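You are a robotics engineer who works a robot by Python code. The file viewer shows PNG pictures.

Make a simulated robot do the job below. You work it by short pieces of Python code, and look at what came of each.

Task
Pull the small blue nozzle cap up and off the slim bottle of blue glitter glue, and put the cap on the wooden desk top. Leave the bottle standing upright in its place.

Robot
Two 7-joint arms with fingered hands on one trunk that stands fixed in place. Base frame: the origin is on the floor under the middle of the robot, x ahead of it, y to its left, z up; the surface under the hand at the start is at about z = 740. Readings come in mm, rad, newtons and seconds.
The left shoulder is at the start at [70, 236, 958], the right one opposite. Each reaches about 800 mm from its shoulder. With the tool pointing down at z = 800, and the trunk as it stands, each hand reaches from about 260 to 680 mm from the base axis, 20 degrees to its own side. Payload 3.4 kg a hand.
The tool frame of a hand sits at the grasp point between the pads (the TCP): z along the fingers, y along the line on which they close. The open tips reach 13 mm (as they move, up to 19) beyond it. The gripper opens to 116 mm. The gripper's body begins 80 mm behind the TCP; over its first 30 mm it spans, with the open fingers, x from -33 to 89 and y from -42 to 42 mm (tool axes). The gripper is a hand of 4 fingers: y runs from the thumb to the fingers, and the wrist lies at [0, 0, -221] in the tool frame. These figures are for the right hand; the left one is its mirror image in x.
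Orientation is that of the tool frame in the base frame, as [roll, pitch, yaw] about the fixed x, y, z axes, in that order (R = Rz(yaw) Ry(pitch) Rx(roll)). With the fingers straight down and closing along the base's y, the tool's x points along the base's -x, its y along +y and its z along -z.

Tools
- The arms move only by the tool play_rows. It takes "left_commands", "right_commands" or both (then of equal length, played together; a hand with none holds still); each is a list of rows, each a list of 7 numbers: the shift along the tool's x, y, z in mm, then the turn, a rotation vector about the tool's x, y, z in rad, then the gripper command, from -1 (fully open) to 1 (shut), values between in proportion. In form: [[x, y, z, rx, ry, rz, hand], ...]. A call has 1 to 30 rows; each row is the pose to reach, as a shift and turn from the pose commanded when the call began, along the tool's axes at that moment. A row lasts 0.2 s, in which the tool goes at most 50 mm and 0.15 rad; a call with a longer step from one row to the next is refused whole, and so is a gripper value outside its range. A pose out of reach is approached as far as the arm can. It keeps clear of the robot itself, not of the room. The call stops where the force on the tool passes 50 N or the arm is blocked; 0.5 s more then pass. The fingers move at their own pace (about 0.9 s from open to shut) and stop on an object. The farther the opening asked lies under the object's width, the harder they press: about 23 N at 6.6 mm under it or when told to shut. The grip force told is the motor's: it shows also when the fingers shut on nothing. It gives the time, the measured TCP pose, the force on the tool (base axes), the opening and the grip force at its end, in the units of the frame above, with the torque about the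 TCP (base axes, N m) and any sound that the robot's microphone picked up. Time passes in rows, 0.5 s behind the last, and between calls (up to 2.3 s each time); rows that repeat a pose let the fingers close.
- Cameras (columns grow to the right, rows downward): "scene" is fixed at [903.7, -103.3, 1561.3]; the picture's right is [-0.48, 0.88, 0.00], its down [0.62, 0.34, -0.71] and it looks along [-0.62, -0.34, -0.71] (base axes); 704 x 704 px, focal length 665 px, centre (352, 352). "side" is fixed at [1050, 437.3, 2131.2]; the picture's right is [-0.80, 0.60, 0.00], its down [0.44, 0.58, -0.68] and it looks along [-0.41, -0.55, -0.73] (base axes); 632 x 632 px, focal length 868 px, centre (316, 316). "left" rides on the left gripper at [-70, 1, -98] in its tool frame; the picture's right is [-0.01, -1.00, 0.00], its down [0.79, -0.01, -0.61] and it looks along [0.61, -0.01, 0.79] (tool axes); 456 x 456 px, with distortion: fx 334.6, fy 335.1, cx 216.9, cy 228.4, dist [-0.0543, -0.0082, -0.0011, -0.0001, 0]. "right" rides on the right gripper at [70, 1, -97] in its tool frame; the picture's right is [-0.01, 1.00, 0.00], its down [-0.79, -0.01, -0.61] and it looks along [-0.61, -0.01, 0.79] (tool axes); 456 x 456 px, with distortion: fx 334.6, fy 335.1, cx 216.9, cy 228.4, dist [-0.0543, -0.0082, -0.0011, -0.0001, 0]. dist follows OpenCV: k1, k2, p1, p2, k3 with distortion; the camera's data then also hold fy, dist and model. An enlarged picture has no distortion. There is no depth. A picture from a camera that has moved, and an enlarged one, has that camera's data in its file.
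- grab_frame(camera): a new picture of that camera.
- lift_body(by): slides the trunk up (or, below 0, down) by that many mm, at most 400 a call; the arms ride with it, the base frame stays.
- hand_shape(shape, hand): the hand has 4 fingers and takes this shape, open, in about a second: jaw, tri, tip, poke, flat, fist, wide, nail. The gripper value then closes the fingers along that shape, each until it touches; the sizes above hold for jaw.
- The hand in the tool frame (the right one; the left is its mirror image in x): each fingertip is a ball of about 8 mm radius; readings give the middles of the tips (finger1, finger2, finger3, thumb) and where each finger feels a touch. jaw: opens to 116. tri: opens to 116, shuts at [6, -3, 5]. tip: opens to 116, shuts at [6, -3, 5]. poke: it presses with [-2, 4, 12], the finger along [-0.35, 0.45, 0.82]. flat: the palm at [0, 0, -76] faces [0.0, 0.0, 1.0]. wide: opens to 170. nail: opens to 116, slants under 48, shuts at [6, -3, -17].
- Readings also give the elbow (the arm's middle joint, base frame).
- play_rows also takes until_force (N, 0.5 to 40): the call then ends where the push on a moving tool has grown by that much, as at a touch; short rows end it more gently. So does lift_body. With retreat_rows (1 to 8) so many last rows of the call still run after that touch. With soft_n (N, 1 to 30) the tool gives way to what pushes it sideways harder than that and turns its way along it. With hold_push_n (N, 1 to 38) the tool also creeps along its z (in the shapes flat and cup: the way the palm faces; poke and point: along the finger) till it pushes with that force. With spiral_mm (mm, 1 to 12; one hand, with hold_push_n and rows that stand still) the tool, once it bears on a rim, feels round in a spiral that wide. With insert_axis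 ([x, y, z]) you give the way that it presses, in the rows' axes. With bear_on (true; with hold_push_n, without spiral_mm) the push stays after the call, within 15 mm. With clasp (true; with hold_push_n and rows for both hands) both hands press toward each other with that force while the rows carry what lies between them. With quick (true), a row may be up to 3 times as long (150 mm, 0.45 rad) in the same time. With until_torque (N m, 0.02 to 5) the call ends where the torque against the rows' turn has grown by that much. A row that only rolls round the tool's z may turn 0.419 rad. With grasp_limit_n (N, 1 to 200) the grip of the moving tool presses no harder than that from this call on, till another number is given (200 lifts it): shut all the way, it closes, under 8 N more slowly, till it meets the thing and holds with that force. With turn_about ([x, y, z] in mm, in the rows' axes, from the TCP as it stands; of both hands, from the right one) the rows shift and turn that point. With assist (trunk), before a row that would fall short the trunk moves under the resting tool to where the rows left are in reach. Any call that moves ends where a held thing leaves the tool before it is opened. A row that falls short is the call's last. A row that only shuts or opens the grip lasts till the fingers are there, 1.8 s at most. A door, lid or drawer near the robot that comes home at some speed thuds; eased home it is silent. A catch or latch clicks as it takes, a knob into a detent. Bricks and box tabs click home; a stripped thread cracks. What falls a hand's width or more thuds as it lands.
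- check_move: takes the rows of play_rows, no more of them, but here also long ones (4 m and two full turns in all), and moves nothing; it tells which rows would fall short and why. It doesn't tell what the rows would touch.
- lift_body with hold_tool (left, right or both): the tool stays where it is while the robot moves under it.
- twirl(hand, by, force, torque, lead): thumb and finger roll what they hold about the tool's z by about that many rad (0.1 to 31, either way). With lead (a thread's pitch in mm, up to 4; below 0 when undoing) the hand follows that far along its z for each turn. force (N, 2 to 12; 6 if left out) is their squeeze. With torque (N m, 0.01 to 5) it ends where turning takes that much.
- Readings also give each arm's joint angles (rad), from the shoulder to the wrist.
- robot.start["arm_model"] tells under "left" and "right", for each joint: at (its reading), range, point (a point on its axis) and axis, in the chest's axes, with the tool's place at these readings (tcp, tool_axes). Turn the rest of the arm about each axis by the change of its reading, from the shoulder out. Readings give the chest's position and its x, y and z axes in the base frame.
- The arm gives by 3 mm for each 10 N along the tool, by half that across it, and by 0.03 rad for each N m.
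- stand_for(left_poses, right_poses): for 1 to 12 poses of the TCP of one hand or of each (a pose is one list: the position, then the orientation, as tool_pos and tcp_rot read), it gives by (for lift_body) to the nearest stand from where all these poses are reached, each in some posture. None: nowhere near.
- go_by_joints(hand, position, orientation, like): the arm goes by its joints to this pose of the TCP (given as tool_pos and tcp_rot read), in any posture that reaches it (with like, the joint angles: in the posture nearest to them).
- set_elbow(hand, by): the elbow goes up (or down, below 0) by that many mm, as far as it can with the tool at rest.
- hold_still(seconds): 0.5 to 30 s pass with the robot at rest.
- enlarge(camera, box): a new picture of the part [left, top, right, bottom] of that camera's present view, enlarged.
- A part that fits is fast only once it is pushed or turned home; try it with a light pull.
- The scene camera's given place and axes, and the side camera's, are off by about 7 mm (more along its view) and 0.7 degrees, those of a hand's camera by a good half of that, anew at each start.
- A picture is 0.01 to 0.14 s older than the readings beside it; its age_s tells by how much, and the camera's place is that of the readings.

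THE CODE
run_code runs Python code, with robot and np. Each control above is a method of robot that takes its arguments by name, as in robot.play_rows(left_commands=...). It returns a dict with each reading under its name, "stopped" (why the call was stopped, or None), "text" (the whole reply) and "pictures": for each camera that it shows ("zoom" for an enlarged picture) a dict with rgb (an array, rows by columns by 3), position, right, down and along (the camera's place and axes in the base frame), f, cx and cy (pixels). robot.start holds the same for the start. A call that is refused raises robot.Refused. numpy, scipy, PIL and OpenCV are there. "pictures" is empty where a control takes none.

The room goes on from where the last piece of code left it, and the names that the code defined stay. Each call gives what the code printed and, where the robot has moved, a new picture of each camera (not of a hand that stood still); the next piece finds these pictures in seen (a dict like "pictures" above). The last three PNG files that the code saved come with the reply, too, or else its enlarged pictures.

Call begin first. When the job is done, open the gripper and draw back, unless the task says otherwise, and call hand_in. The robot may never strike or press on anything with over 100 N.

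Request:
begin()

```text
The code runs in /workdir/runs/start0.
time: 0.0
left_tool_pos: [406.4, -68.1, 1079.8]
left_tcp_rot: [3.141, 0.001, -3.14]
left_ft_force: [0.1, 0.3, 0.2]
left_wrist_torque: [0.01, -0.03, 0.02]
left_gripper_width: 115.8
left_finger_force: 0.0
left_shape: jaw
left_fingertips: [[-19.1, 65.7, 5.3], [19.3, 65.4, 4.6], [18.4, -65.8, 5.0], [-19.2, -66.6, 3.9]]
left_joint angles: [2.44, -0.236, -1.754, 0.632, -0.728, 2.009, -0.586]
left_elbow: [242.8, 144.0, 1154.7]
right_tool_pos: [284.5, -399.7, 1016.4]
right_tcp_rot: [3.14, -0.001, 3.141]
right_ft_force: [0.0, -0.1, 0.8]
right_wrist_torque: [0.03, 0.01, 0.0]
right_gripper_width: 115.9
right_finger_force: 0.0
right_shape: jaw
right_fingertips: [[19.6, 66.5, 5.4], [-19.9, 66.2, 5.5], [-18.4, -65.6, 4.6], [18.9, -65.4, 5.2]]
right_joint angles: [0.503, 2.56, -0.175, 1.876, -0.6, 1.723, 1.597]
right_elbow: [-13.5, -390.4, 1168.4]
trunk travel left (down, up): [-465.0, 475.0]
chest position: [1.0, -1.7, 960.0]
chest axes: [[1.0, 0.0002, -0.0016], [-0.0002, 1.0, 0.0016], [0.0016, -0.0016, 1.0]]
at 0 s; pictures: scene, right, left, side
```

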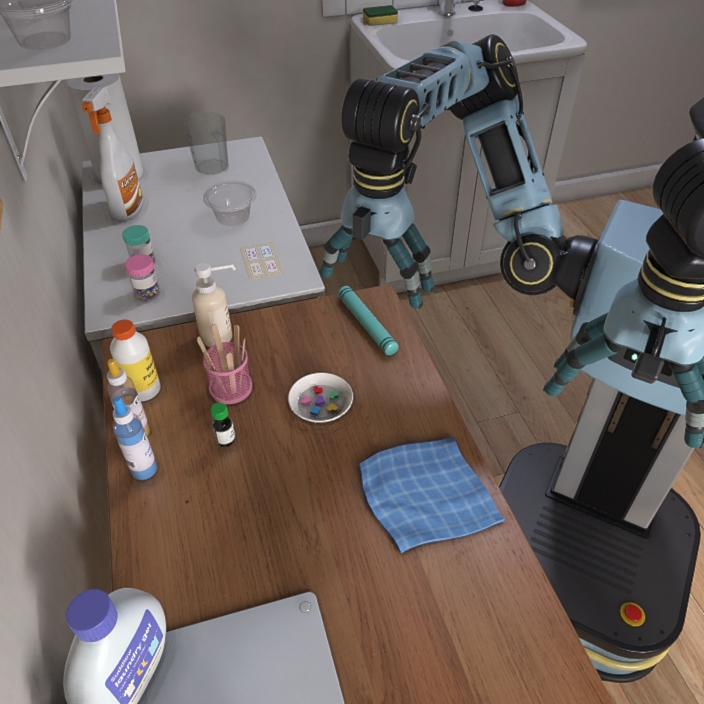

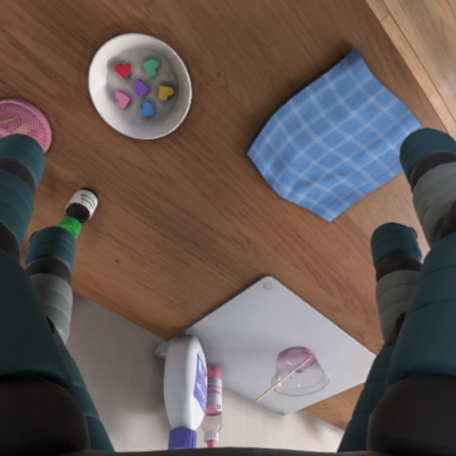

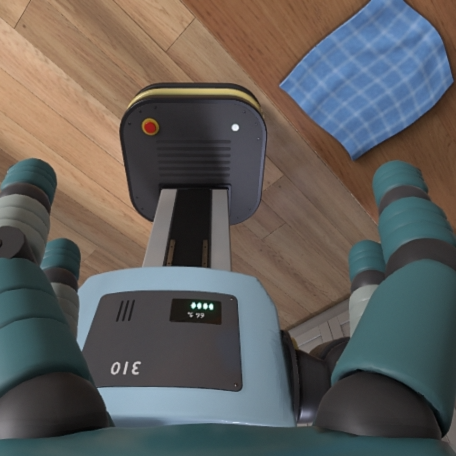

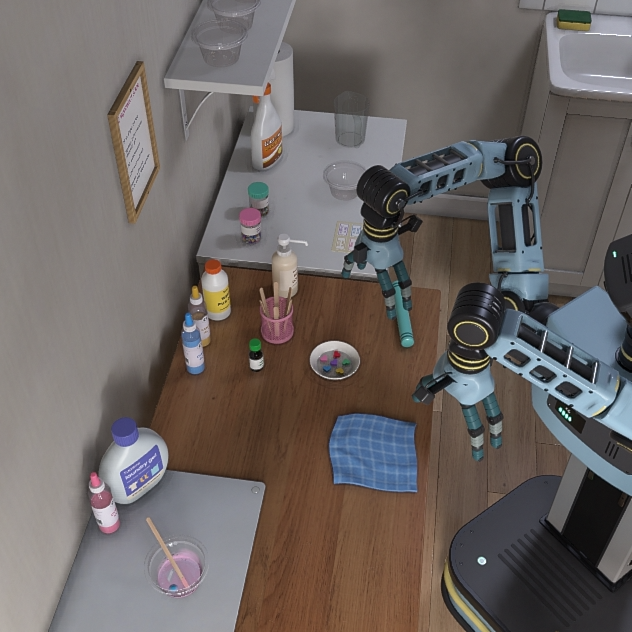

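```python
import numpy as np, cv2
from PIL import Image
print(robot.start.keys())
for k,v in robot.start['pictures'].items():
    print(k,{a:b for a,b in v.items() if a!='rgb'})
print(robot.start['arm_model'])
z1=robot.enlarge(camera='scene',box=[70,340,210,490])
z2=robot.enlarge(camera='side',box=[140,260,270,390])
for z in (z1,z2):
    print({a:(b if a!='rgb' else b.shape) for a,b in z['pictures']['zoom'].items()})
```

```text
dict_keys(['stopped', 'text', 'time', 'left_tool_pos', 'left_tcp_rot', 'left_ft_force', 'left_wrist_torque', 'left_gripper_width', 'left_finger_force', 'left_shape', 'left_fingertips', 'left_joint angles', 'left_elbow', 'right_tool_pos', 'right_tcp_rot', 'right_ft_force', 'right_wrist_torque', 'right_gripper_width', 'right_finger_force', 'right_shape', 'right_fingertips', 'right_joint angles', 'right_elbow', 'trunk travel left (down, up)', 'chest position', 'chest axes', 'pictures', 'arm_model'])
scene {'position': array([ 903.7, -103.3, 1561.3]), 'right': array([-0.4798,  0.8774,  0.    ]), 'down': array([ 0.6193,  0.3386, -0.7084]), 'along': array([-0.6215, -0.3399, -0.7058]), 'f': 665.4, 'cx': 352.0, 'cy': 352.0, 'age_s': 0.105}
right {'position': array([ 215.2, -398.9, 1115.2]), 'right': array([0.0095, 1.    , 0.0012]), 'down': array([ 0.7957, -0.0082,  0.6057]), 'along': array([ 0.6056, -0.0048, -0.7957]), 'f': 334.6, 'cx': 216.9, 'cy': 228.4, 'fy': 335.1, 'dist': array([-0.0543, -0.0082, -0.0011, -0.0001,  0.    ]), 'model': 'radial', 'age_s': 0.094}
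left {'position': array([ 476.6,  -65.8, 1176.4]), 'right': array([ 1.04e-02, -1.00e+00, -2.00e-04]), 'down': array([-0.7949, -0.0083,  0.6067]), 'along': array([-0.6067, -0.0061, -0.7949]), 'f': 334.6, 'cx': 216.9, 'cy': 228.4, 'fy': 335.1, 'dist': array([-0.0543, -0.0082, -0.0011, -0.0001,  0.    ]), 'model': 'radial', 'age_s': 0.083}
side {'position': array([1050. ,  437.3, 2131.2]), 'right': array([-0.7997,  0.6005,  0.    ]), 'down': array([ 0.4377,  0.5829, -0.6845]), 'along': array([-0.411 , -0.5474, -0.729 ]), 'f': 868.2, 'cx': 316.0, 'cy': 316.0, 'age_s': 0.084}
{'left': {'at': [2.44049, -0.23544, -1.75406, 0.63251, -0.72815, 2.00852, -0.58608], 'range': [[-1.15192, 2.96706], [-0.40143, 2.56563], [-2.56563, 2.56563], [0.03491, 2.51327], [-2.86234, 2.86234], [-2.00713, 2.00713], [-3.00197, 3.00197]], 'point': [[68.5, 170.8, -0.1], [68.5, 237.7, -0.2], [119.9, 218.6, 60.9], [239.5, 146.8, 195.0], [298.9, 91.8, 256.0], [402.1, -63.5, 344.3], [402.3, -63.7, 289.3]], 'axis': [[0.0, -1.0, 0.0016], [-0.7651, 0.0011, 0.6439], [-0.6261, 0.2321, -0.7444], [0.7797, 0.1762, -0.6009], [-0.5001, 0.7527, -0.4282], [0.8328, 0.5536, 0.0007], [-0.0032, 0.0036, 1.0]], 'slides': [False, False, False, False, False, False, False], 'tcp': [402.8, -64.3, 122.9], 'tool_axes': [[-1.0, -0.0007, -0.0032], [-0.0007, 1.0, -0.0036], [0.0032, -0.0036, -1.0]]}, 'right': {'at': [0.50248, 2.56057, -0.17453, 1.87658, -0.5997, 1.72281, 1.59733], 'range': [[-1.15192, 2.96706], [-0.40143, 2.56563], [-2.56563, 2.56563], [0.03491, 2.51327], [-2.86234, 2.86234], [-2.00713, 2.00713], [-3.00197, 3.00197]], 'point': [[68.5, -167.6, 0.5], [68.5, -234.5, 0.6], [35.4, -279.5, 60.7], [-15.9, -388.5, 212.3], [76.8, -402.1, 250.6], [280.7, -396.5, 282.3], [280.8, -396.6, 227.3]], 'axis': [[0.0, -1.0, 0.0016], [-0.8756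, -0.0008, -0.483], [-0.4037, -0.5477, 0.7328], [-0.109, 0.8241, 0.5559], [0.9878, 0.027, 0.1536], [-0.027, 0.9996, -0.0022], [0.0023, -0.0021, -1.0]], 'slides': [False, False, False, False, False, False, False], 'tcp': [281.2, -396.9, 60.9], 'tool_axes': [[-1.0, -0.0006, -0.0023], [-0.0006, 1.0, -0.0021], [0.0023, -0.0021, -1.0]]}}
{'position': array([ 903.7, -103.3, 1561.3]), 'right': array([-0.4798,  0.8774,  0.    ]), 'down': array([ 0.6193,  0.3386, -0.7084]), 'along': array([-0.6215, -0.3399, -0.7058]), 'f': 3123.1, 'cx': 1347.0, 'cy': 56.3, 'age_s': 0.105, 'rgb': (704, 704, 3)}
{'position': array([1050. ,  437.3, 2131.2]), 'right': array([-0.7997,  0.6005,  0.    ]), 'down': array([ 0.4377,  0.5829, -0.6845]), 'along': array([-0.411 , -0.5474, -0.729 ]), 'f': 4220.8, 'cx': 855.6, 'cy': 272.2, 'age_s': 0.084, 'rgb': (632, 632, 3)}
at 0 s; pictures: 002_zoom.png, 003_zoom.png
```

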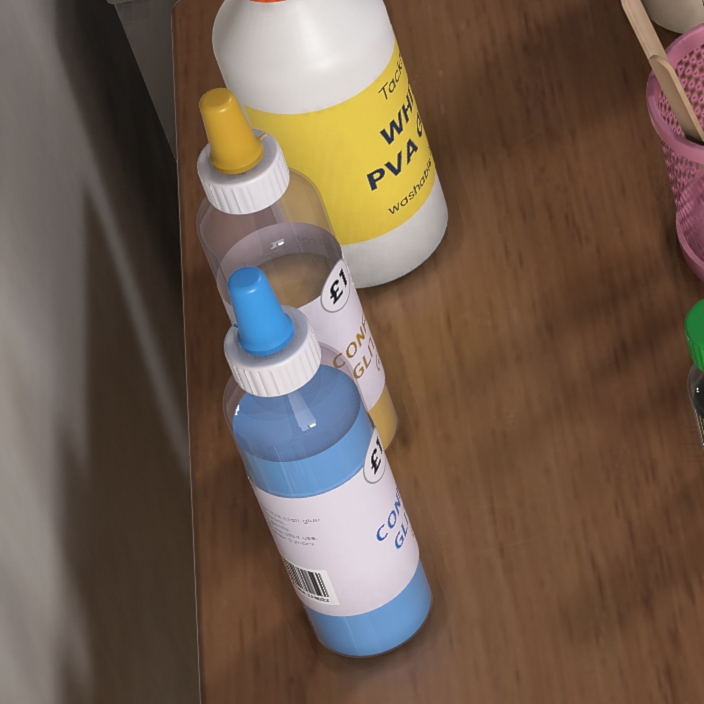

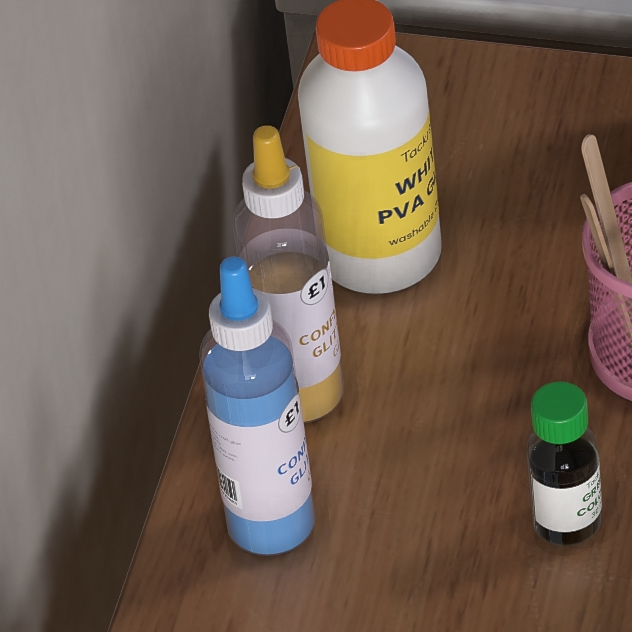

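```python
from scipy.spatial.transform import Rotation as Rot
def ray(p,u,v):
    if 'dist' in p and p.get('dist') is not None:
        K=np.array([[p['f'],0,p['cx']],[0,p.get('fy',p['f']),p['cy']],[0,0,1]])
        x,y=cv2.undistortPoints(np.array([[[u,v]]],float),K,np.array(p['dist']))[0,0]
    else:
        x=(u-p['cx'])/p['f']; y=(v-p['cy'])/p.get('fy',p['f'])
    d=p['right']*x+p['down']*y+p['along']
    return np.array(p['position']),d/np.linalg.norm(d)
def tri(*obs):
    A=np.zeros((3,3));b=np.zeros(3);rs=[]
    for p,u,v in obs:
        o,d=ray(p,u,v);M=np.eye(3)-np.outer(d,d);A+=M;b+=M@o;rs.append((o,M))
    X=np.linalg.solve(A,b)
    return X.round(1),[round(float(np.linalg.norm(M@(X-o))),1) for o,M in rs]
def onz(p,u,v,z):
    o,d=ray(p,u,v);return (o+d*(z-o[2])/d[2]).round(1)
def proj(p,X):
    X=np.array(X,float)-p['position']
    c=np.array([X@p['right'],X@p['down'],X@p['along']])
    if p.get('dist') is not None:
        K=np.array([[p['f'],0,p['cx']],[0,p.get('fy',p['f']),p['cy']],[0,0,1]])
        return cv2.projectPoints(c[None],np.zeros(3),np.zeros(3),K,np.array(p['dist']))[0][0,0]
    return np.array([p['cx']+p['f']*c[0]/c[2],p['cy']+p['f']*c[1]/c[2]])
Z1=z1['pictures']['zoom'];Z2=z2['pictures']['zoom']
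P0=robot.start['pictures'];S=P0['scene'];D=P0['side'];Rr=P0['right']
print('blue top',tri((Z1,244,277),(Z2,233,264)))
print('blue capbase',tri((Z1,266,334),(Z2,239,306)))
print('gold top',tri((Z1,217,98),(Z2,266,132)))
print('green top',tri((S,219,410),(D,255,344),(Rr,69,228)))
print('green top',tri((S,219,410),(D,255,344)))
print('PVA top',tri((S,123,327),(D,213,265)))
print('bowl purple',tri((S,320,402),(D,334,363),(Rr,142,88)))
print('bowl purple',tri((S,320,402),(D,334,363)))
print('cloth corner',tri((S,402,552),(D,330,484),(Rr,331,221)))
print('cloth corner',tri((S,402,552),(D,330,484)))
print('cloth corner2',tri((S,360,461),(D,340,415),(Rr,248,153)))
print('mat hole',tri((S,305,606),(D,256,490),(Rr,268,284)))
print('laundry top',tri((S,90,608),(D,124,427)))
print('pump top',tri((S,203,268),(D,284,238)))
for n,(u,v) in dict(a=(102,340),b=(112,588),c=(394,286),d=(610,700),e=(325,293)).items():
    print(n,onz(S,u,v,740))
print('blue base',onz(Z1,372,610,740),onz(Z2,271,520,740))
print('pink cup',onz(S,232,388,740),onz(D,278,330,740))
print('pump base',onz(S,217,350,740),onz(D,286,287,740))
print('PVA base',onz(Z1,372,225,740),onz(Z2,380,245,740))
print('green base',onz(S,227,438,740),onz(Z2,567,520,740))
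for n,(u,v) in dict(a=(196,268),b=(153,425),c=(440,290),d=(412,630)).items():
    print(n,onz(D,u,v,740))
```

```text
blue top (array([ 555. , -636.5,  911. ]), [4.2, 4.2])
blue capbase (array([ 553.9, -638.5,  884.1]), [4.3, 4.3])
gold top (array([ 508.7, -687.3,  915.9]), [3.7, 3.7])
green top (array([ 446.2, -573.3,  809. ]), [5.8, 5.3, 0.7])
green top (array([ 445.1, -575. ,  807.1]), [5.5, 5.5])
PVA top (array([ 436.7, -737.4,  897.7]), [4.0, 4.0])
bowl purple (array([ 311.1, -482.7,  739. ]), [6.9, 5.4, 2.4])
bowl purple (array([ 308. , -486.9,  733.8]), [6.1, 6.1])
cloth corner (array([ 491.8, -249.4,  742.9]), [9.7, 10.8, 7.8])
cloth corner (array([ 493.7, -252.9,  742.7]), [9.5, 9.5])
cloth corner2 (array([ 386.2, -366.6,  744.5]), [8.9, 6.6, 3.8])
mat hole (array([ 614.1, -324.2,  742. ]), [8.7, 6.5, 4.5])
laundry top (array([ 773.6, -487.6,  884.3]), [4.3, 4.3])
pump top (array([ 271.2, -717.7,  899.5]), [5.4, 5.4])
a [ 367.6 -904.   740. ]
b [ 707.4 -563.5  740. ]
c [ -18.  -514.4  740. ]
d [534.6  32.1 740. ]
e [  64.6 -621.3  740. ]
blue base [ 546.2 -650.4  740. ] [ 553.4 -641.3  740. ]
pink cup [ 350.2 -632.9  740. ] [ 356.4 -623.5  740. ]
pump base [ 289.8 -709.   740. ] [ 265.9 -720.4  740. ]
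PVA base [ 419.9 -760.6  740. ] [ 428.5 -750.8  740. ]
green base [ 438.8 -578.1  740. ] [ 452.  -565.1  740. ]
a [ 396.5 -896.5  740. ]
b [ 698.5 -564.7  740. ]
c [  -7.  -503.4  740. ]
d [564.   52.4 740. ]
at 0 s; pictures: none, as the robot has not moved
```

```python
print('shelf front corner',tri((S,125,57),(D,264,85)))
print('spray top',tri((S,97,92),(D,262,92)))
print('sticks',tri((S,215,326),(D,277,283)))
r=robot.hand_shape(shape='tip',hand='right')
print(r['text'])
z=robot.enlarge(camera='scene',box=[290,150,470,330])
z=robot.enlarge(camera='side',box=[310,190,450,330])
```

```text
shelf front corner (array([ 236.7, -818.9, 1203.8]), [2.7, 2.7])
spray top (array([ 155.6, -972.8, 1087. ]), [15.3, 15.3])
sticks (array([ 331.8, -658.7,  847.5]), [5.2, 5.2])
time: 0.9
left_tool_pos: [406.3, -67.7, 1080.1]
left_tcp_rot: [3.141, -0.001, -3.14]
left_ft_force: [-0.1, 0.5, 0.2]
left_wrist_torque: [-0.02, 0.01, -0.01]
left_gripper_width: 115.8
left_finger_force: 0.0
left_shape: jaw
left_fingertips: [[-19.1, 65.7, 5.3], [19.3, 65.4, 4.6], [18.4, -65.8, 5.0], [-19.2, -66.6, 3.9]]
left_joint angles: [2.44, -0.236, -1.754, 0.63, -0.728, 2.011, -0.586]
left_elbow: [242.8, 144.0, 1154.7]
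right_tool_pos: [284.1, -399.7, 1016.8]
right_tcp_rot: [3.14, -0.001, 3.141]
right_ft_force: [-0.3, -0.4, 0.1]
right_wrist_torque: [-0.03, 0.01, 0.02]
right_gripper_width: 115.9
right_finger_force: 0.0
right_shape: tip
right_fingertips: [[19.6, 66.5, 5.4], [-19.9, 66.2, 5.5], [-18.4, -65.6, 4.6], [18.9, -65.4, 5.2]]
right_joint angles: [0.503, 2.56, -0.175, 1.874, -0.599, 1.724, 1.597]
right_elbow: [-13.5, -390.4, 1168.4]
trunk travel left (down, up): [-465.0, 475.0]
chest position: [1.0, -1.7, 960.0]
chest axes: [[1.0, 0.0, -0.0015], [0.0, 1.0, 0.0016], [0.0015, -0.0016, 1.0]]
at 1 s; pictures: scene, side, 005_zoom.png, 006_zoom.png
```

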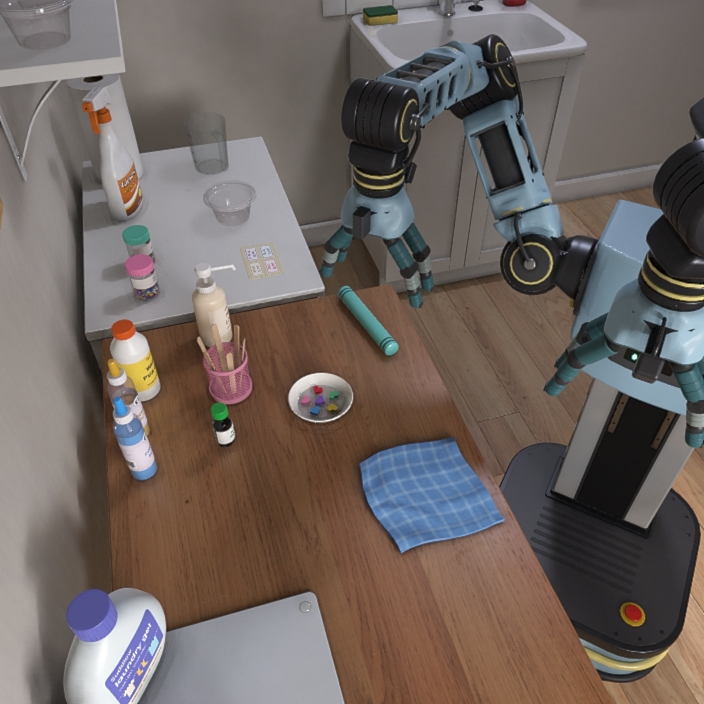

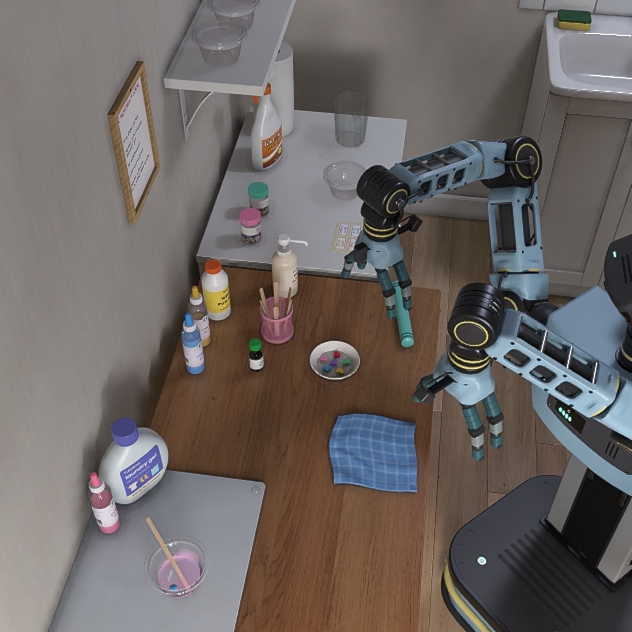

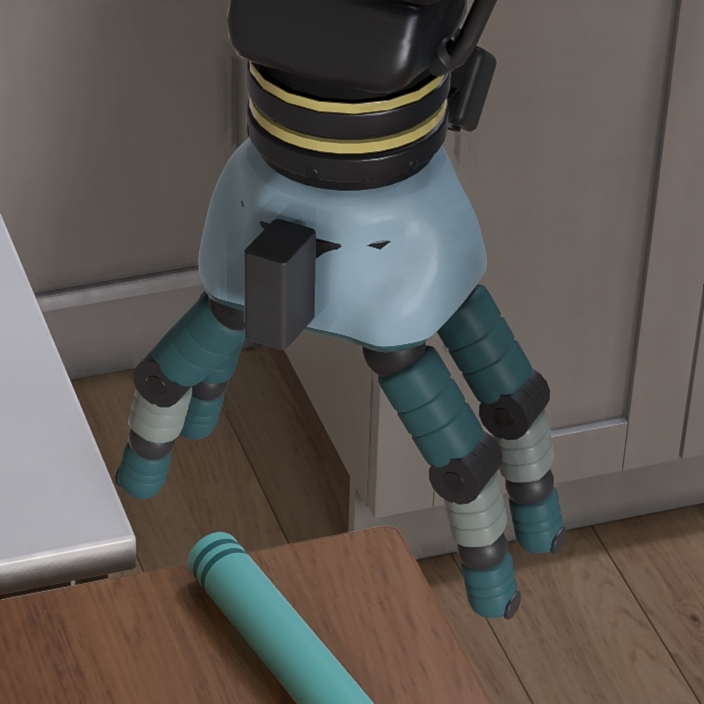

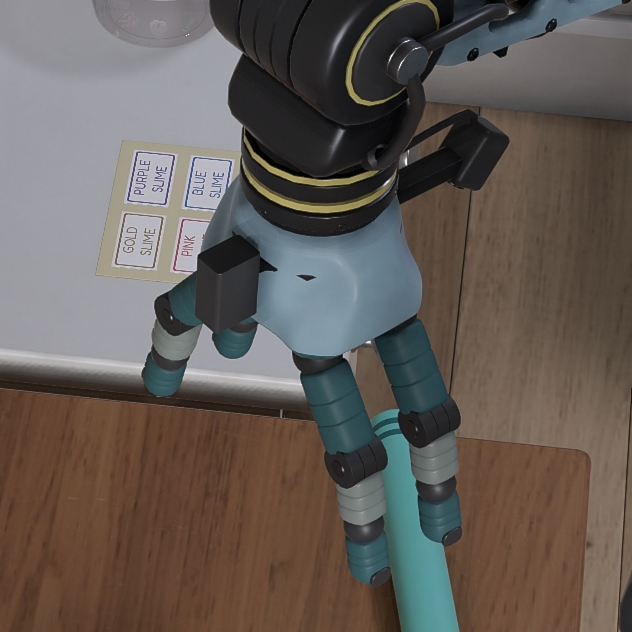

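```python
last=r
grip={'left':-1.0,'right':-1.0}
def pose(h,rd=None):
    rd=rd or last
    return np.array(rd[h+'_tool_pos'],float),Rot.from_euler('xyz',rd[h+'_tcp_rot'])
def show(rd,h):
    print(h,'pos',rd[h+'_tool_pos'],'rot',rd[h+'_tcp_rot'],'F',rd[h+'_ft_force'],'T',rd[h+'_wrist_torque'])
    print('   w',rd[h+'_gripper_width'],'gf',rd[h+'_finger_force'],'tips',rd[h+'_fingertips'])
    print('   q',rd[h+'_joint angles'],'elbow',rd[h+'_elbow'],'chest',rd['chest position'],'stopped',rd['stopped'])
    for k in rd:
        if 'touch' in k or 'sound' in k: print('   ',k,rd[k])
def setgrip(h,g,n=2,**kw):
    global last
    grip[h]=g
    last=robot.play_rows(**{h+'_commands':[[0,0,0,0,0,0,g]]*n},**kw)
    return last
for g in (0.0,0.5,0.75,1.0):
    setgrip('right',g); print(g); show(last,'right')
z=robot.enlarge(camera='scene',box=[290,150,470,330])
z=robot.enlarge(camera='side',box=[310,190,450,330])
```

```text
0.0
right pos [284.0, -399.3, 1015.6] rot [3.14, -0.001, 3.141] F [0.6, -0.6, -1.2] T [-0.02, 0.02, -0.01]
   w 57.5 gf 0.1 tips [[18.7, 36.9, 5.3], [-18.7, 36.9, 4.6], [-18.5, -37.3, 4.9], [19.8, -36.4, 3.9]]
   q [0.508, 2.562, -0.175, 1.88, -0.597, 1.726, 1.599] elbow [-15.3, -387.1, 1171.9] chest [0.9, -1.6, 960.0] stopped None
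0.5
right pos [284.0, -399.6, 1018.1] rot [3.14, -0.001, 3.141] F [0.0, 0.0, 0.1] T [0.03, -0.04, 0.0]
   w 29.1 gf 0.2 tips [[18.4, 22.4, 4.1], [-19.4, 22.1, 3.7], [-18.8, -22.3, 4.4], [18.7, -22.4, 5.0]]
   q [0.504, 2.562, -0.173, 1.876, -0.597, 1.726, 1.599] elbow [-15.3, -387.1, 1171.9] chest [1.0, -1.7, 960.0] stopped None
0.75
right pos [284.0, -399.7, 1018.1] rot [3.14, -0.001, 3.141] F [-0.4, 0.8, 0.5] T [-0.03, 0.03, -0.05]
   w 14.4 gf 0.1 tips [[18.7, 13.4, 4.0], [-19.3, 12.9, 4.1], [-19.0, -12.8, 4.5], [18.5, -14.2, 4.1]]
   q [0.504, 2.562, -0.173, 1.876, -0.597, 1.726, 1.599] elbow [-15.3, -387.1, 1171.9] chest [1.0, -1.7, 960.0] stopped None
1.0
right pos [284.0, -399.6, 1018.1] rot [3.14, -0.001, 3.141] F [-0.9, 1.3, 0.5] T [0.0, 0.01, -0.02]
   w 0.2 gf 22.7 tips [[19.5, 6.0, 5.0], [-18.9, 4.5, 3.5], [-19.5, -4.9, 4.6], [18.7, -3.1, 4.0]]
   q [0.504, 2.562, -0.173, 1.876, -0.597, 1.726, 1.599] elbow [-15.3, -387.1, 1171.9] chest [1.0, -1.7, 960.0] stopped None
at 8 s; pictures: scene, right, side, 012_zoom.png, 013_zoom.png
```

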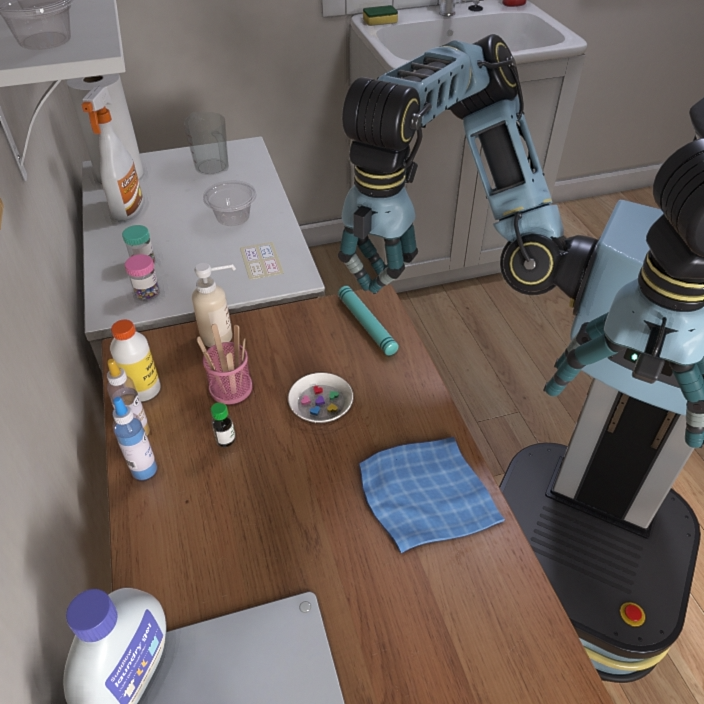

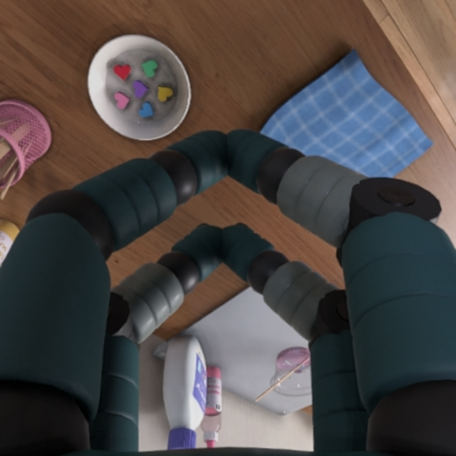

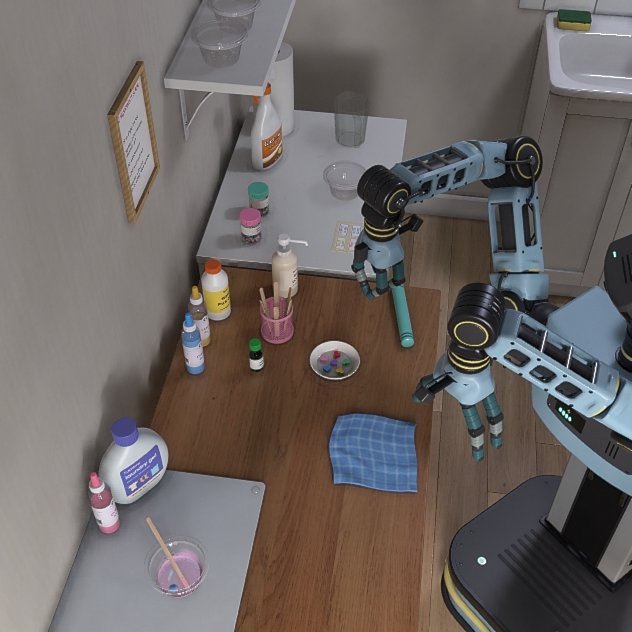

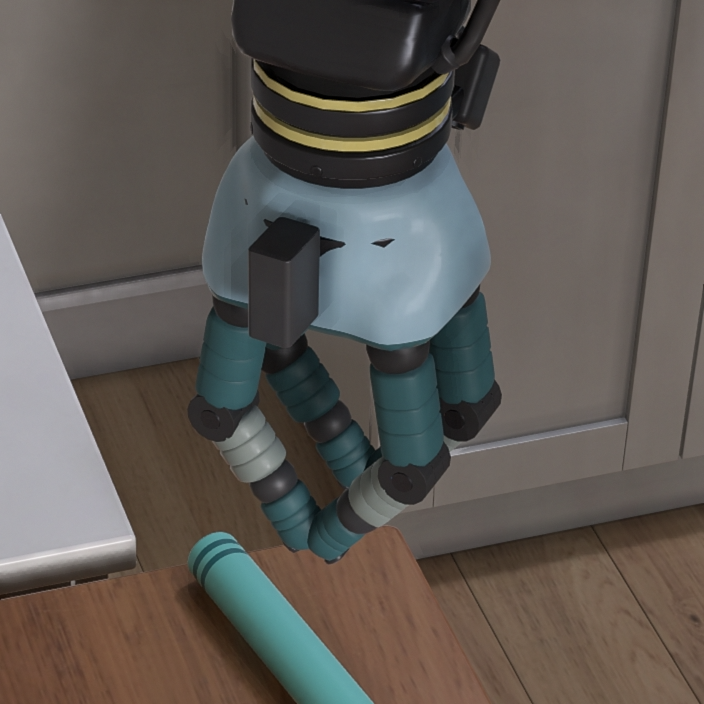

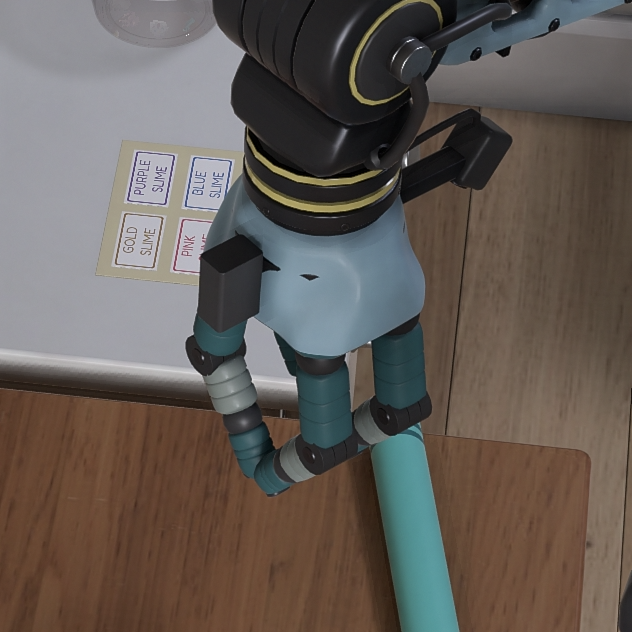

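```python
def ori(psi,th,h='right'):
    psi=np.radians(psi);th=np.radians(th)
    z=np.array([np.cos(th)*np.cos(psi),np.cos(th)*np.sin(psi),-np.sin(th)])
    x=np.array([np.sin(th)*np.cos(psi),np.sin(th)*np.sin(psi),np.cos(th)])
    if h=='left': x=-x
    return Rot.from_matrix(np.c_[x,np.cross(z,x),z])
def rows_to(h,p,R=None,step=25,astep=0.1,g=None,hold=1,start=None):
    p0,R0=start or pose(h)
    R=R0 if R is None else R
    d=R0.inv().apply(np.array(p,float)-p0);rv=(R0.inv()*R).as_rotvec()
    n=int(max(1,np.ceil(np.linalg.norm(d)/step),np.ceil(np.linalg.norm(rv)/astep)))
    g=grip[h] if g is None else g
    rows=[[*map(float,d*i/n),*map(float,rv*i/n),float(g)] for i in range(1,n+1)]
    return rows+[rows[-1]]*hold
def move(h,p,R=None,step=25,astep=0.1,g=None,hold=1,quiet=False,**kw):
    global last
    rows=rows_to(h,p,R,step,astep,g,hold)
    assert len(rows)<=30,len(rows)
    if g is not None: grip[h]=g
    last=robot.play_rows(**{h+'_commands':rows},**kw)
    if not quiet or last['stopped']: show(last,h)
    if 'short' in last['text'] or 'sound' in last['text'] or 'hear' in last['text']:
        print([l for l in last['text'].split('\n') if 'short' in l or 'sound' in l or 'hear' in l])
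    return last
def chk(h,p,R=None,**kw):
    rows=rows_to(h,p,R,hold=0,**kw)
    print(robot.check_move(**{h+'_commands':rows})['text'])
def gval(w): return 1-2*w/116.
setgrip('right',-1.0)
last=robot.hand_shape(shape='jaw',hand='right')
Pc=np.array([554,-639,897.])
R1=ori(-70,40)
tcp1=Pc-R1.apply([-19,0,5])
view1=tcp1-R1.apply([0,0,110])
print(tcp1,view1)
chk('right',[400,-460,1020],ori(-70,85))
chk('right',view1,R1)
chk('right',tcp1,R1)
print(robot.stand_for(right_poses=[[*tcp1,*R1.as_euler('xyz')]]))
```

```text
[ 556.86706675 -646.87720115  914.76878247] [ 528.04677742 -567.694107    985.47541953]
every row is in reach
right fingertips at the last pose, as now bent (base frame): [[344.0, -500.0, 1016.0], [331.0, -465.0, 1013.0], [455.0, -419.0, 1013.0], [468.0, -455.0, 1017.0]]
every row is in reach
right fingertips at the last pose, as now bent (base frame): [[471.0, -605.0, 997.0], [463.0, -582.0, 968.0], [587.0, -537.0, 968.0], [595.0, -559.0, 997.0]]
every row is in reach
right fingertips at the last pose, as now bent (base frame): [[500.0, -684.0, 926.0], [492.0, -661.0, 897.0], [616.0, -616.0, 897.0], [624.0, -638.0, 927.0]]
{'stopped': None, 'text': 'by: 100.0', 'by': 100.0, 'pictures': {}}
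at 10 s; pictures: scene, right, side
```

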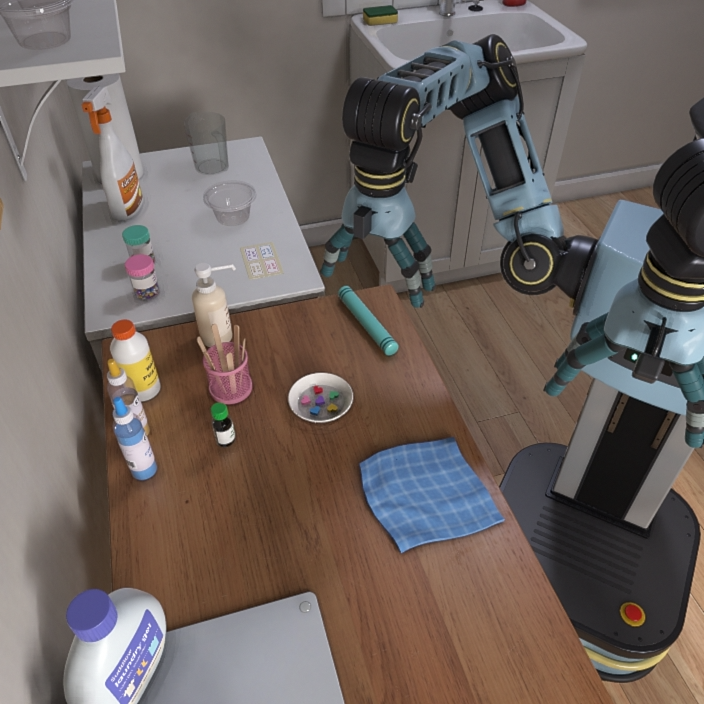

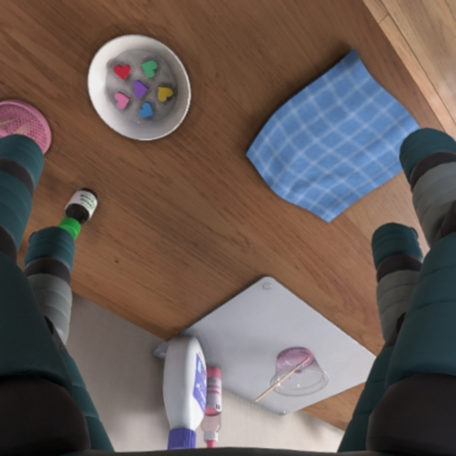

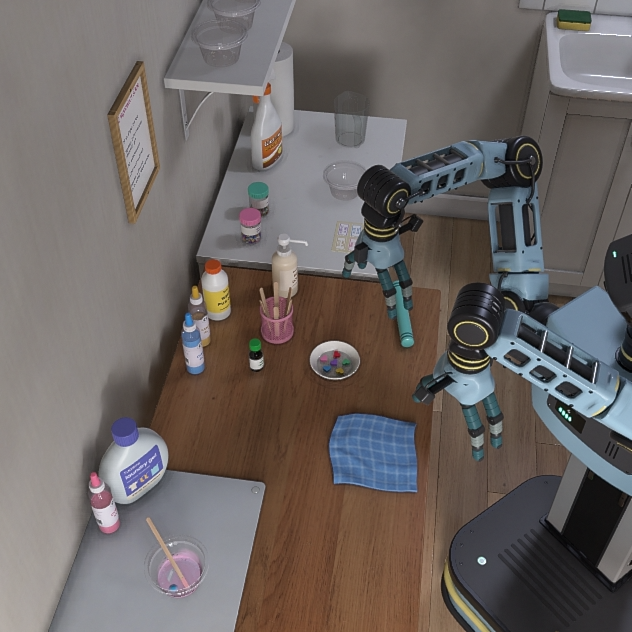

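```python
move('right',[400,-460,1020],ori(-70,85),astep=0.12)
move('right',[505,-535,990],ori(-70,25))
V=[]
```

```text
right pos [398.1, -460.1, 1017.7] rot [3.138, -0.09, -1.218] F [-0.6, 1.0, -0.8] T [0.02, 0.05, -0.05]
   w 115.4 gf 0.1 tips [[18.7, 65.7, 5.9], [-19.4, 65.5, 4.9], [-18.3, -66.7, 5.2], [18.8, -65.8, 4.1]]
   q [-0.037, 2.246, 0.319, 1.438, -0.998, 1.843, -0.283] elbow [104.2, -444.5, 1138.6] chest [2.0, -0.7, 958.5] stopped None
right pos [508.1, -535.0, 991.1] rot [-3.124, -1.134, -1.241] F [0.1, -0.6, 0.3] T [-0.01, -0.01, -0.04]
   w 115.4 gf 0.0 tips [[18.7, 65.7, 5.9], [-19.4, 65.5, 4.9], [-18.3, -66.7, 5.2], [18.8, -65.8, 4.1]]
   q [-0.274, 2.334, 0.265, 1.801, -2.012, 1.484, 0.223] elbow [148.3, -427.1, 1134.2] chest [2.2, -1.5, 957.6] stopped None
at 16 s; pictures: scene, right, side
```

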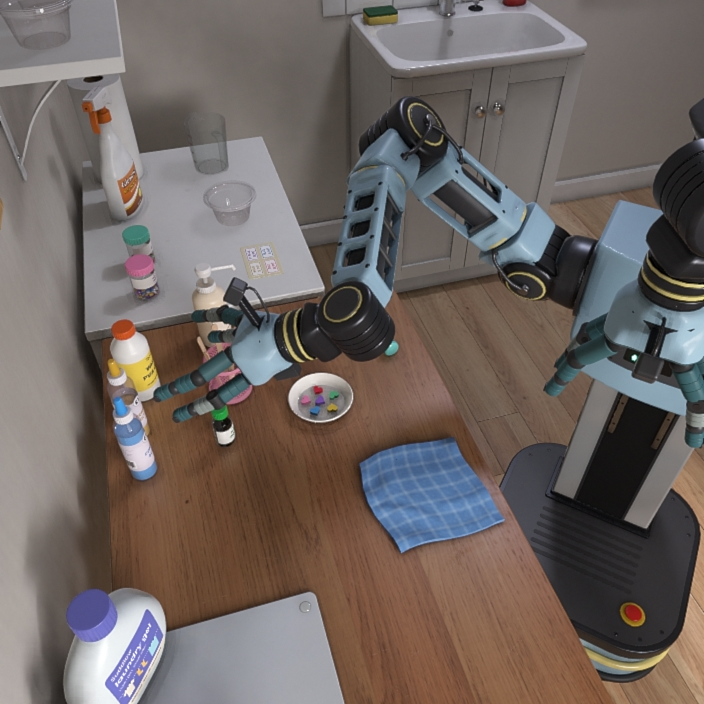

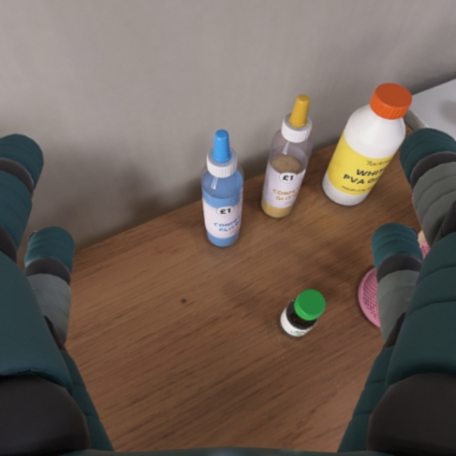

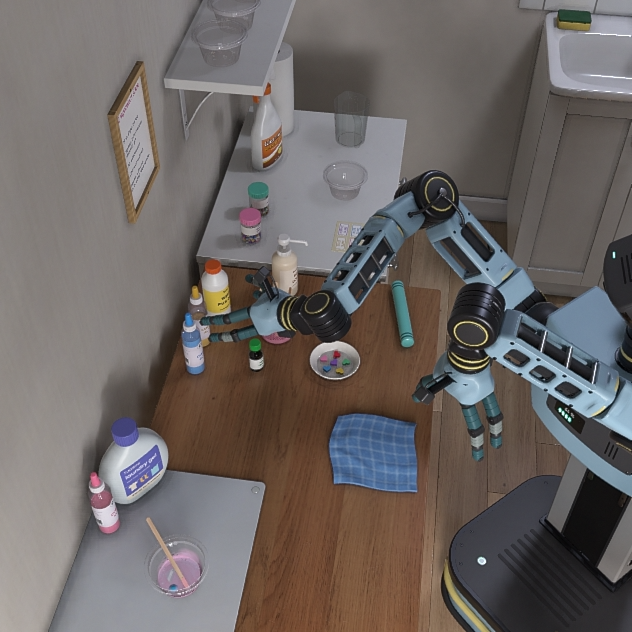

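```python
def zoomat(cam,X,half=60):
    p=robot.grab_frame(camera=cam)['pictures'][cam]
    u,v=proj(p,X);n=p['rgb'].shape[0]
    u=min(max(u,half),n-half);v=min(max(v,half),n-half)
    return robot.enlarge(camera=cam,box=[int(u-half),int(v-half),int(u+half),int(v+half)])['pictures']['zoom']
V=[]
V.append(zoomat('right',[553,-640,860],75))
move('right',[535,-600,975],ori(-70,40),quiet=True)
V.append(zoomat('right',[553,-640,870],75))
move('right',[505,-540,915],ori(-70,15),quiet=True)
V.append(zoomat('right',[553,-640,860],90))
show(last,'right')
for v in V: print(v['position'],v['f'],proj(v,[555,-636.5,911]))
```

```text
right pos [500.8, -538.7, 914.0] rot [-3.122, -1.311, -1.235] F [0.3, 1.7, -0.1] T [-0.03, -0.01, 0.02]
   w 115.4 gf 0.1 tips [[18.7, 65.7, 5.9], [-19.4, 65.5, 4.9], [-18.3, -66.7, 5.2], [18.8, -65.8, 4.1]]
   q [-0.426, 2.325, 0.152, 1.972, -2.306, 1.524, 0.569] elbow [174.4, -434.8, 1120.3] chest [2.3, -1.6, 957.8] stopped None
[ 487.4 -478.3 1095.2] 1006.1 [211.4936598  112.21660272]
[ 524.8 -570.9 1093.5] 1009.1 [211.3799054  175.53018216]
[ 472.7 -465.9 1007.3] 830.6 [203.03192795  60.27314756]
at 19 s; pictures: scene, right, side, 026_zoom.png, 029_zoom.png, 032_zoom.png
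```

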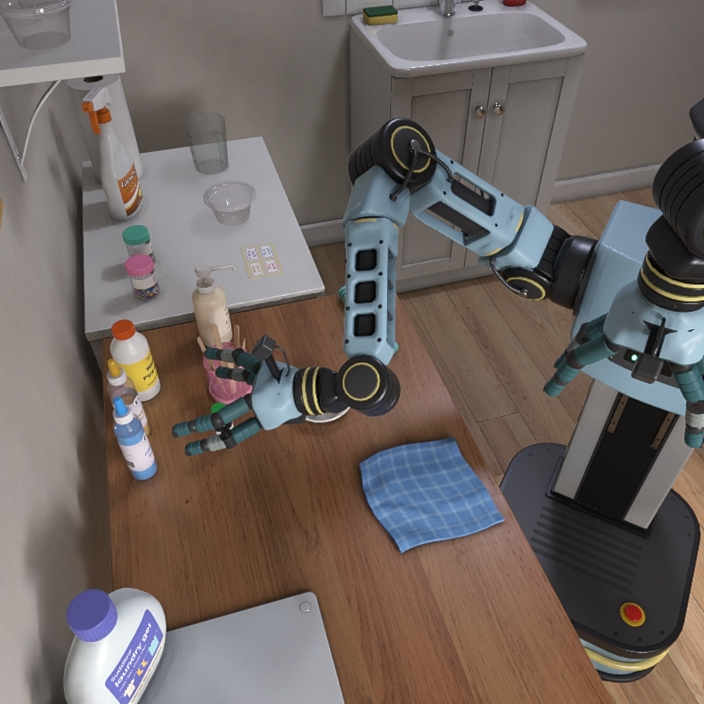

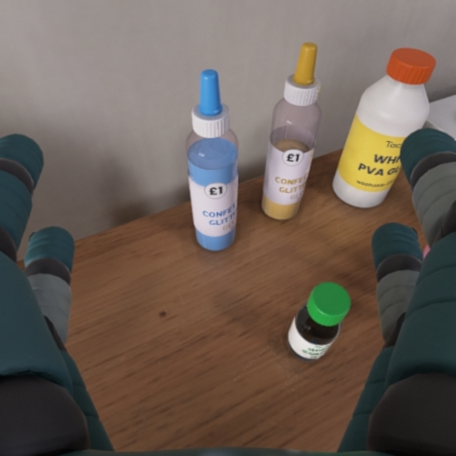

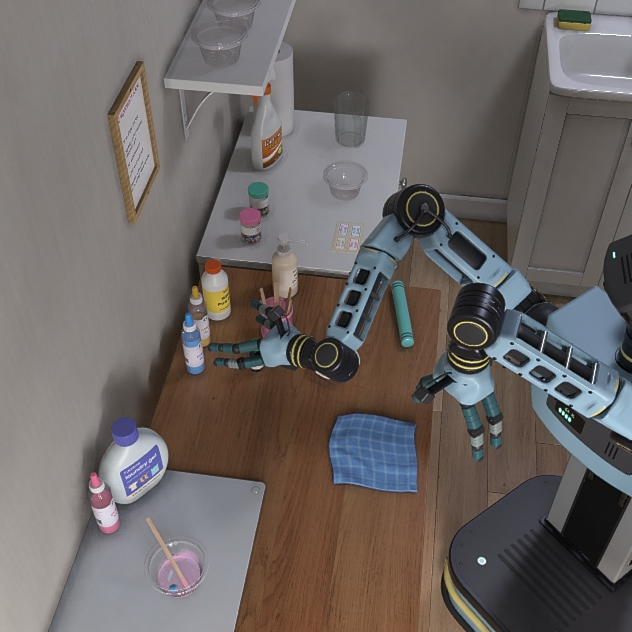

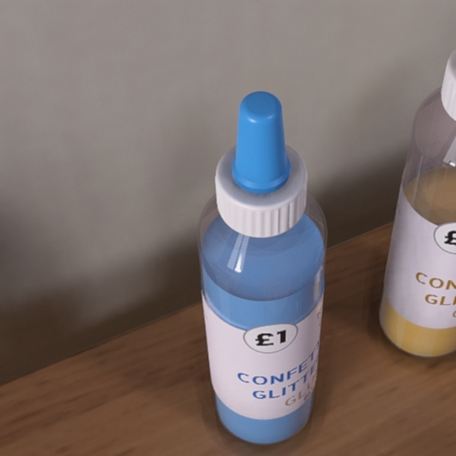

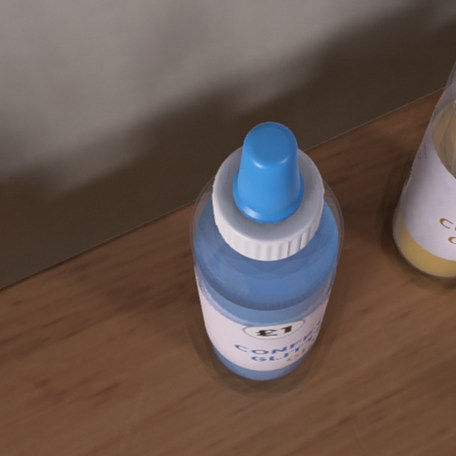

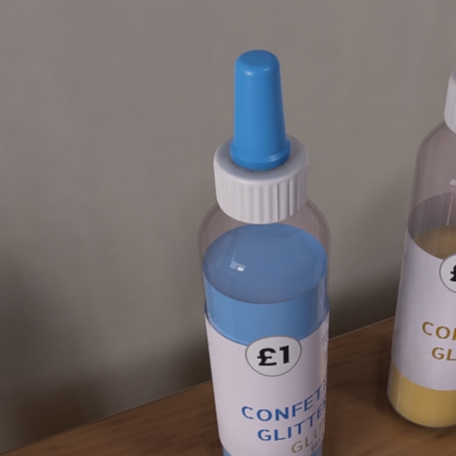

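```python
print('top',tri((V[0],260,103),(V[1],270,143),(V[2],257,58)))
print('capbase',tri((V[0],260.5,171),(V[1],268.5,190),(V[2],260,151)))
print('collar top',tri((V[0],261,177),(V[1],268,193),(V[2],261,157)))
print('price',tri((V[0],270,337),(V[1],274,329),(V[2],273,356)))
print('spot',tri((seen['right'],163,314),(P0['right'],91,260)))
print('base',tri((V[0],263,403),(V[1],259,340)))
T,_=tri((V[0],260,103),(V[1],270,143),(V[2],257,58))
for v,w,z in ((V[2],44,905),(V[2],60,884),(V[2],94,878),(V[2],131,855),(V[1],150,855)):
    X=np.array([T[0],T[1],z]);print(w, w*((X-v['position'])@v['along'])/v['f'])
p,R=pose('right')
im=seen['right']['rgb'].copy()
for t in last['right_fingertips']:
    X=p+R.apply(t);uv=proj(seen['right'],X);rr=8*334.6/((X-seen['right']['position'])@seen['right']['along'])
    print(t,uv,rr)
    cv2.circle(im,(int(uv[0]),int(uv[1])),int(rr),(255,255,0),1)
Image.fromarray(im).resize((912,912)).save('a.png')
```

```text
top (array([ 546.6, -648. ,  906.7]), [0.9, 0.6, 0.6])
capbase (array([ 546.3, -647.5,  882. ]), [1.1, 0.6, 0.7])
collar top (array([ 546.2, -647.4,  880.2]), [1.4, 0.8, 0.9])
price (array([ 537.6, -631.4,  823.8]), [0.8, 0.4, 0.5])
spot (array([ 553. , -572. ,  748.5]), [17.3, 17.3])
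base (array([ 544.5, -643.1,  749.7]), [0.6, 0.6])
44 10.662425812665541
60 15.738385745244399
94 25.193371634962677
131 37.97636060679027
150 37.190372113764745
[18.7, 65.7, 5.9] [404.75739383 161.1569126 ] 23.379565943599626
[-19.4, 65.5, 4.9] [375.74868009 246.40376714] 19.567169812644412
[-18.3, -66.7, 5.2] [ 57.17193852 246.14892408] 19.509395528827916
[18.8, -65.8, 4.1] [ 27.34557269 166.45788136] 23.515729177357198
at 19 s; pictures: a.png
```

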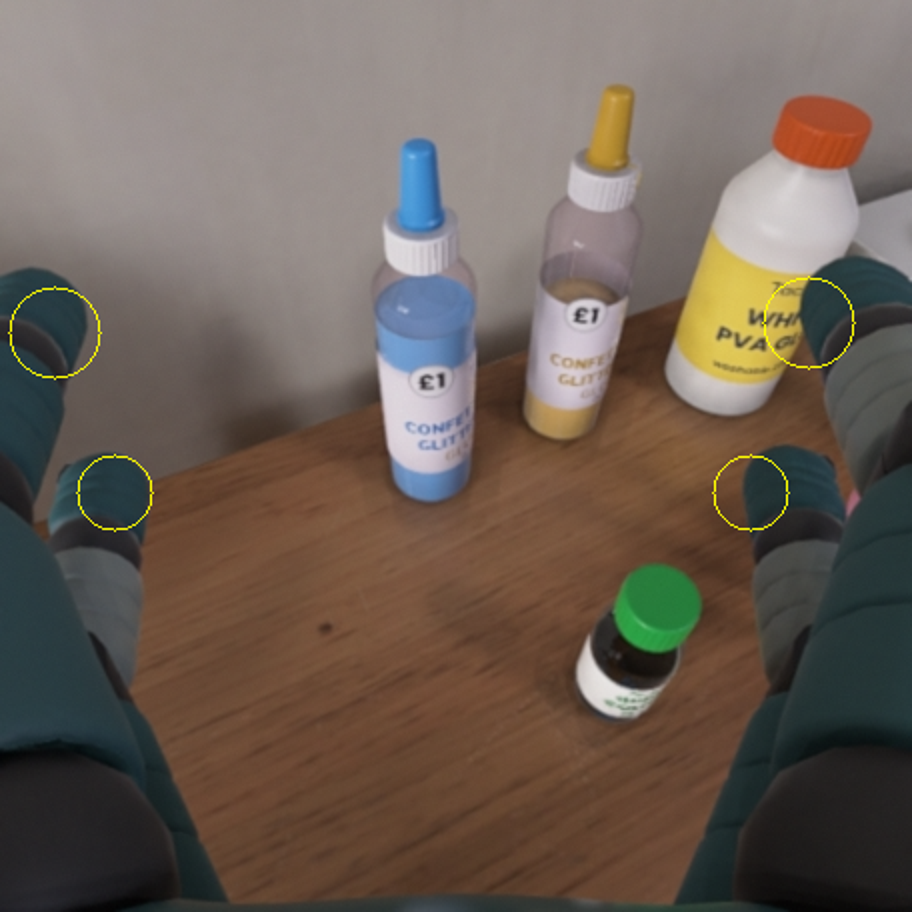

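```python
CV=[(P0['right'],pose('right',robot.start))]
def snap():
    p=robot.grab_frame(camera='right')['pictures']['right']
    CV.append((p,pose('right')))
snap()
for p,psi,th in (([505,-540,985],-70,30),([470,-560,985],-35,40),([440,-540,1000],-35,60),([520,-560,990],-75,60),([560,-540,990],-110,45),([540,-590,975],-80,40)):
    move('right',p,ori(psi,th),quiet=True,hold=2);snap()
show(last,'right')
ims=[c[0]['rgb'] for c in CV]
Image.fromarray(np.vstack([np.hstack(ims[:4]),np.hstack(ims[4:8])])).save('a.png')
```

```text
['right hand out of reach, approached as far as the arm can: row 6 (row 6: joint 1, 2 at its end (1 is at the shoulder); short by 5.0 mm and 0.07 rad)']
right pos [541.4, -589.8, 974.9] rot [3.137, -0.876, -1.391] F [0.5, -0.5, 0.6] T [0.03, -0.01, 0.02]
   w 115.4 gf 0.1 tips [[18.7, 65.7, 5.9], [-19.4, 65.5, 4.9], [-18.3, -66.7, 5.2], [18.8, -65.8, 4.1]]
   q [-0.887, 2.155, 1.049, 1.244, -2.142, 1.696, -0.131] elbow [210.3, -449.7, 1055.4] chest [3.1, -3.3, 958.3] stopped None
at 30 s; pictures: scene, right, side, a.png
```

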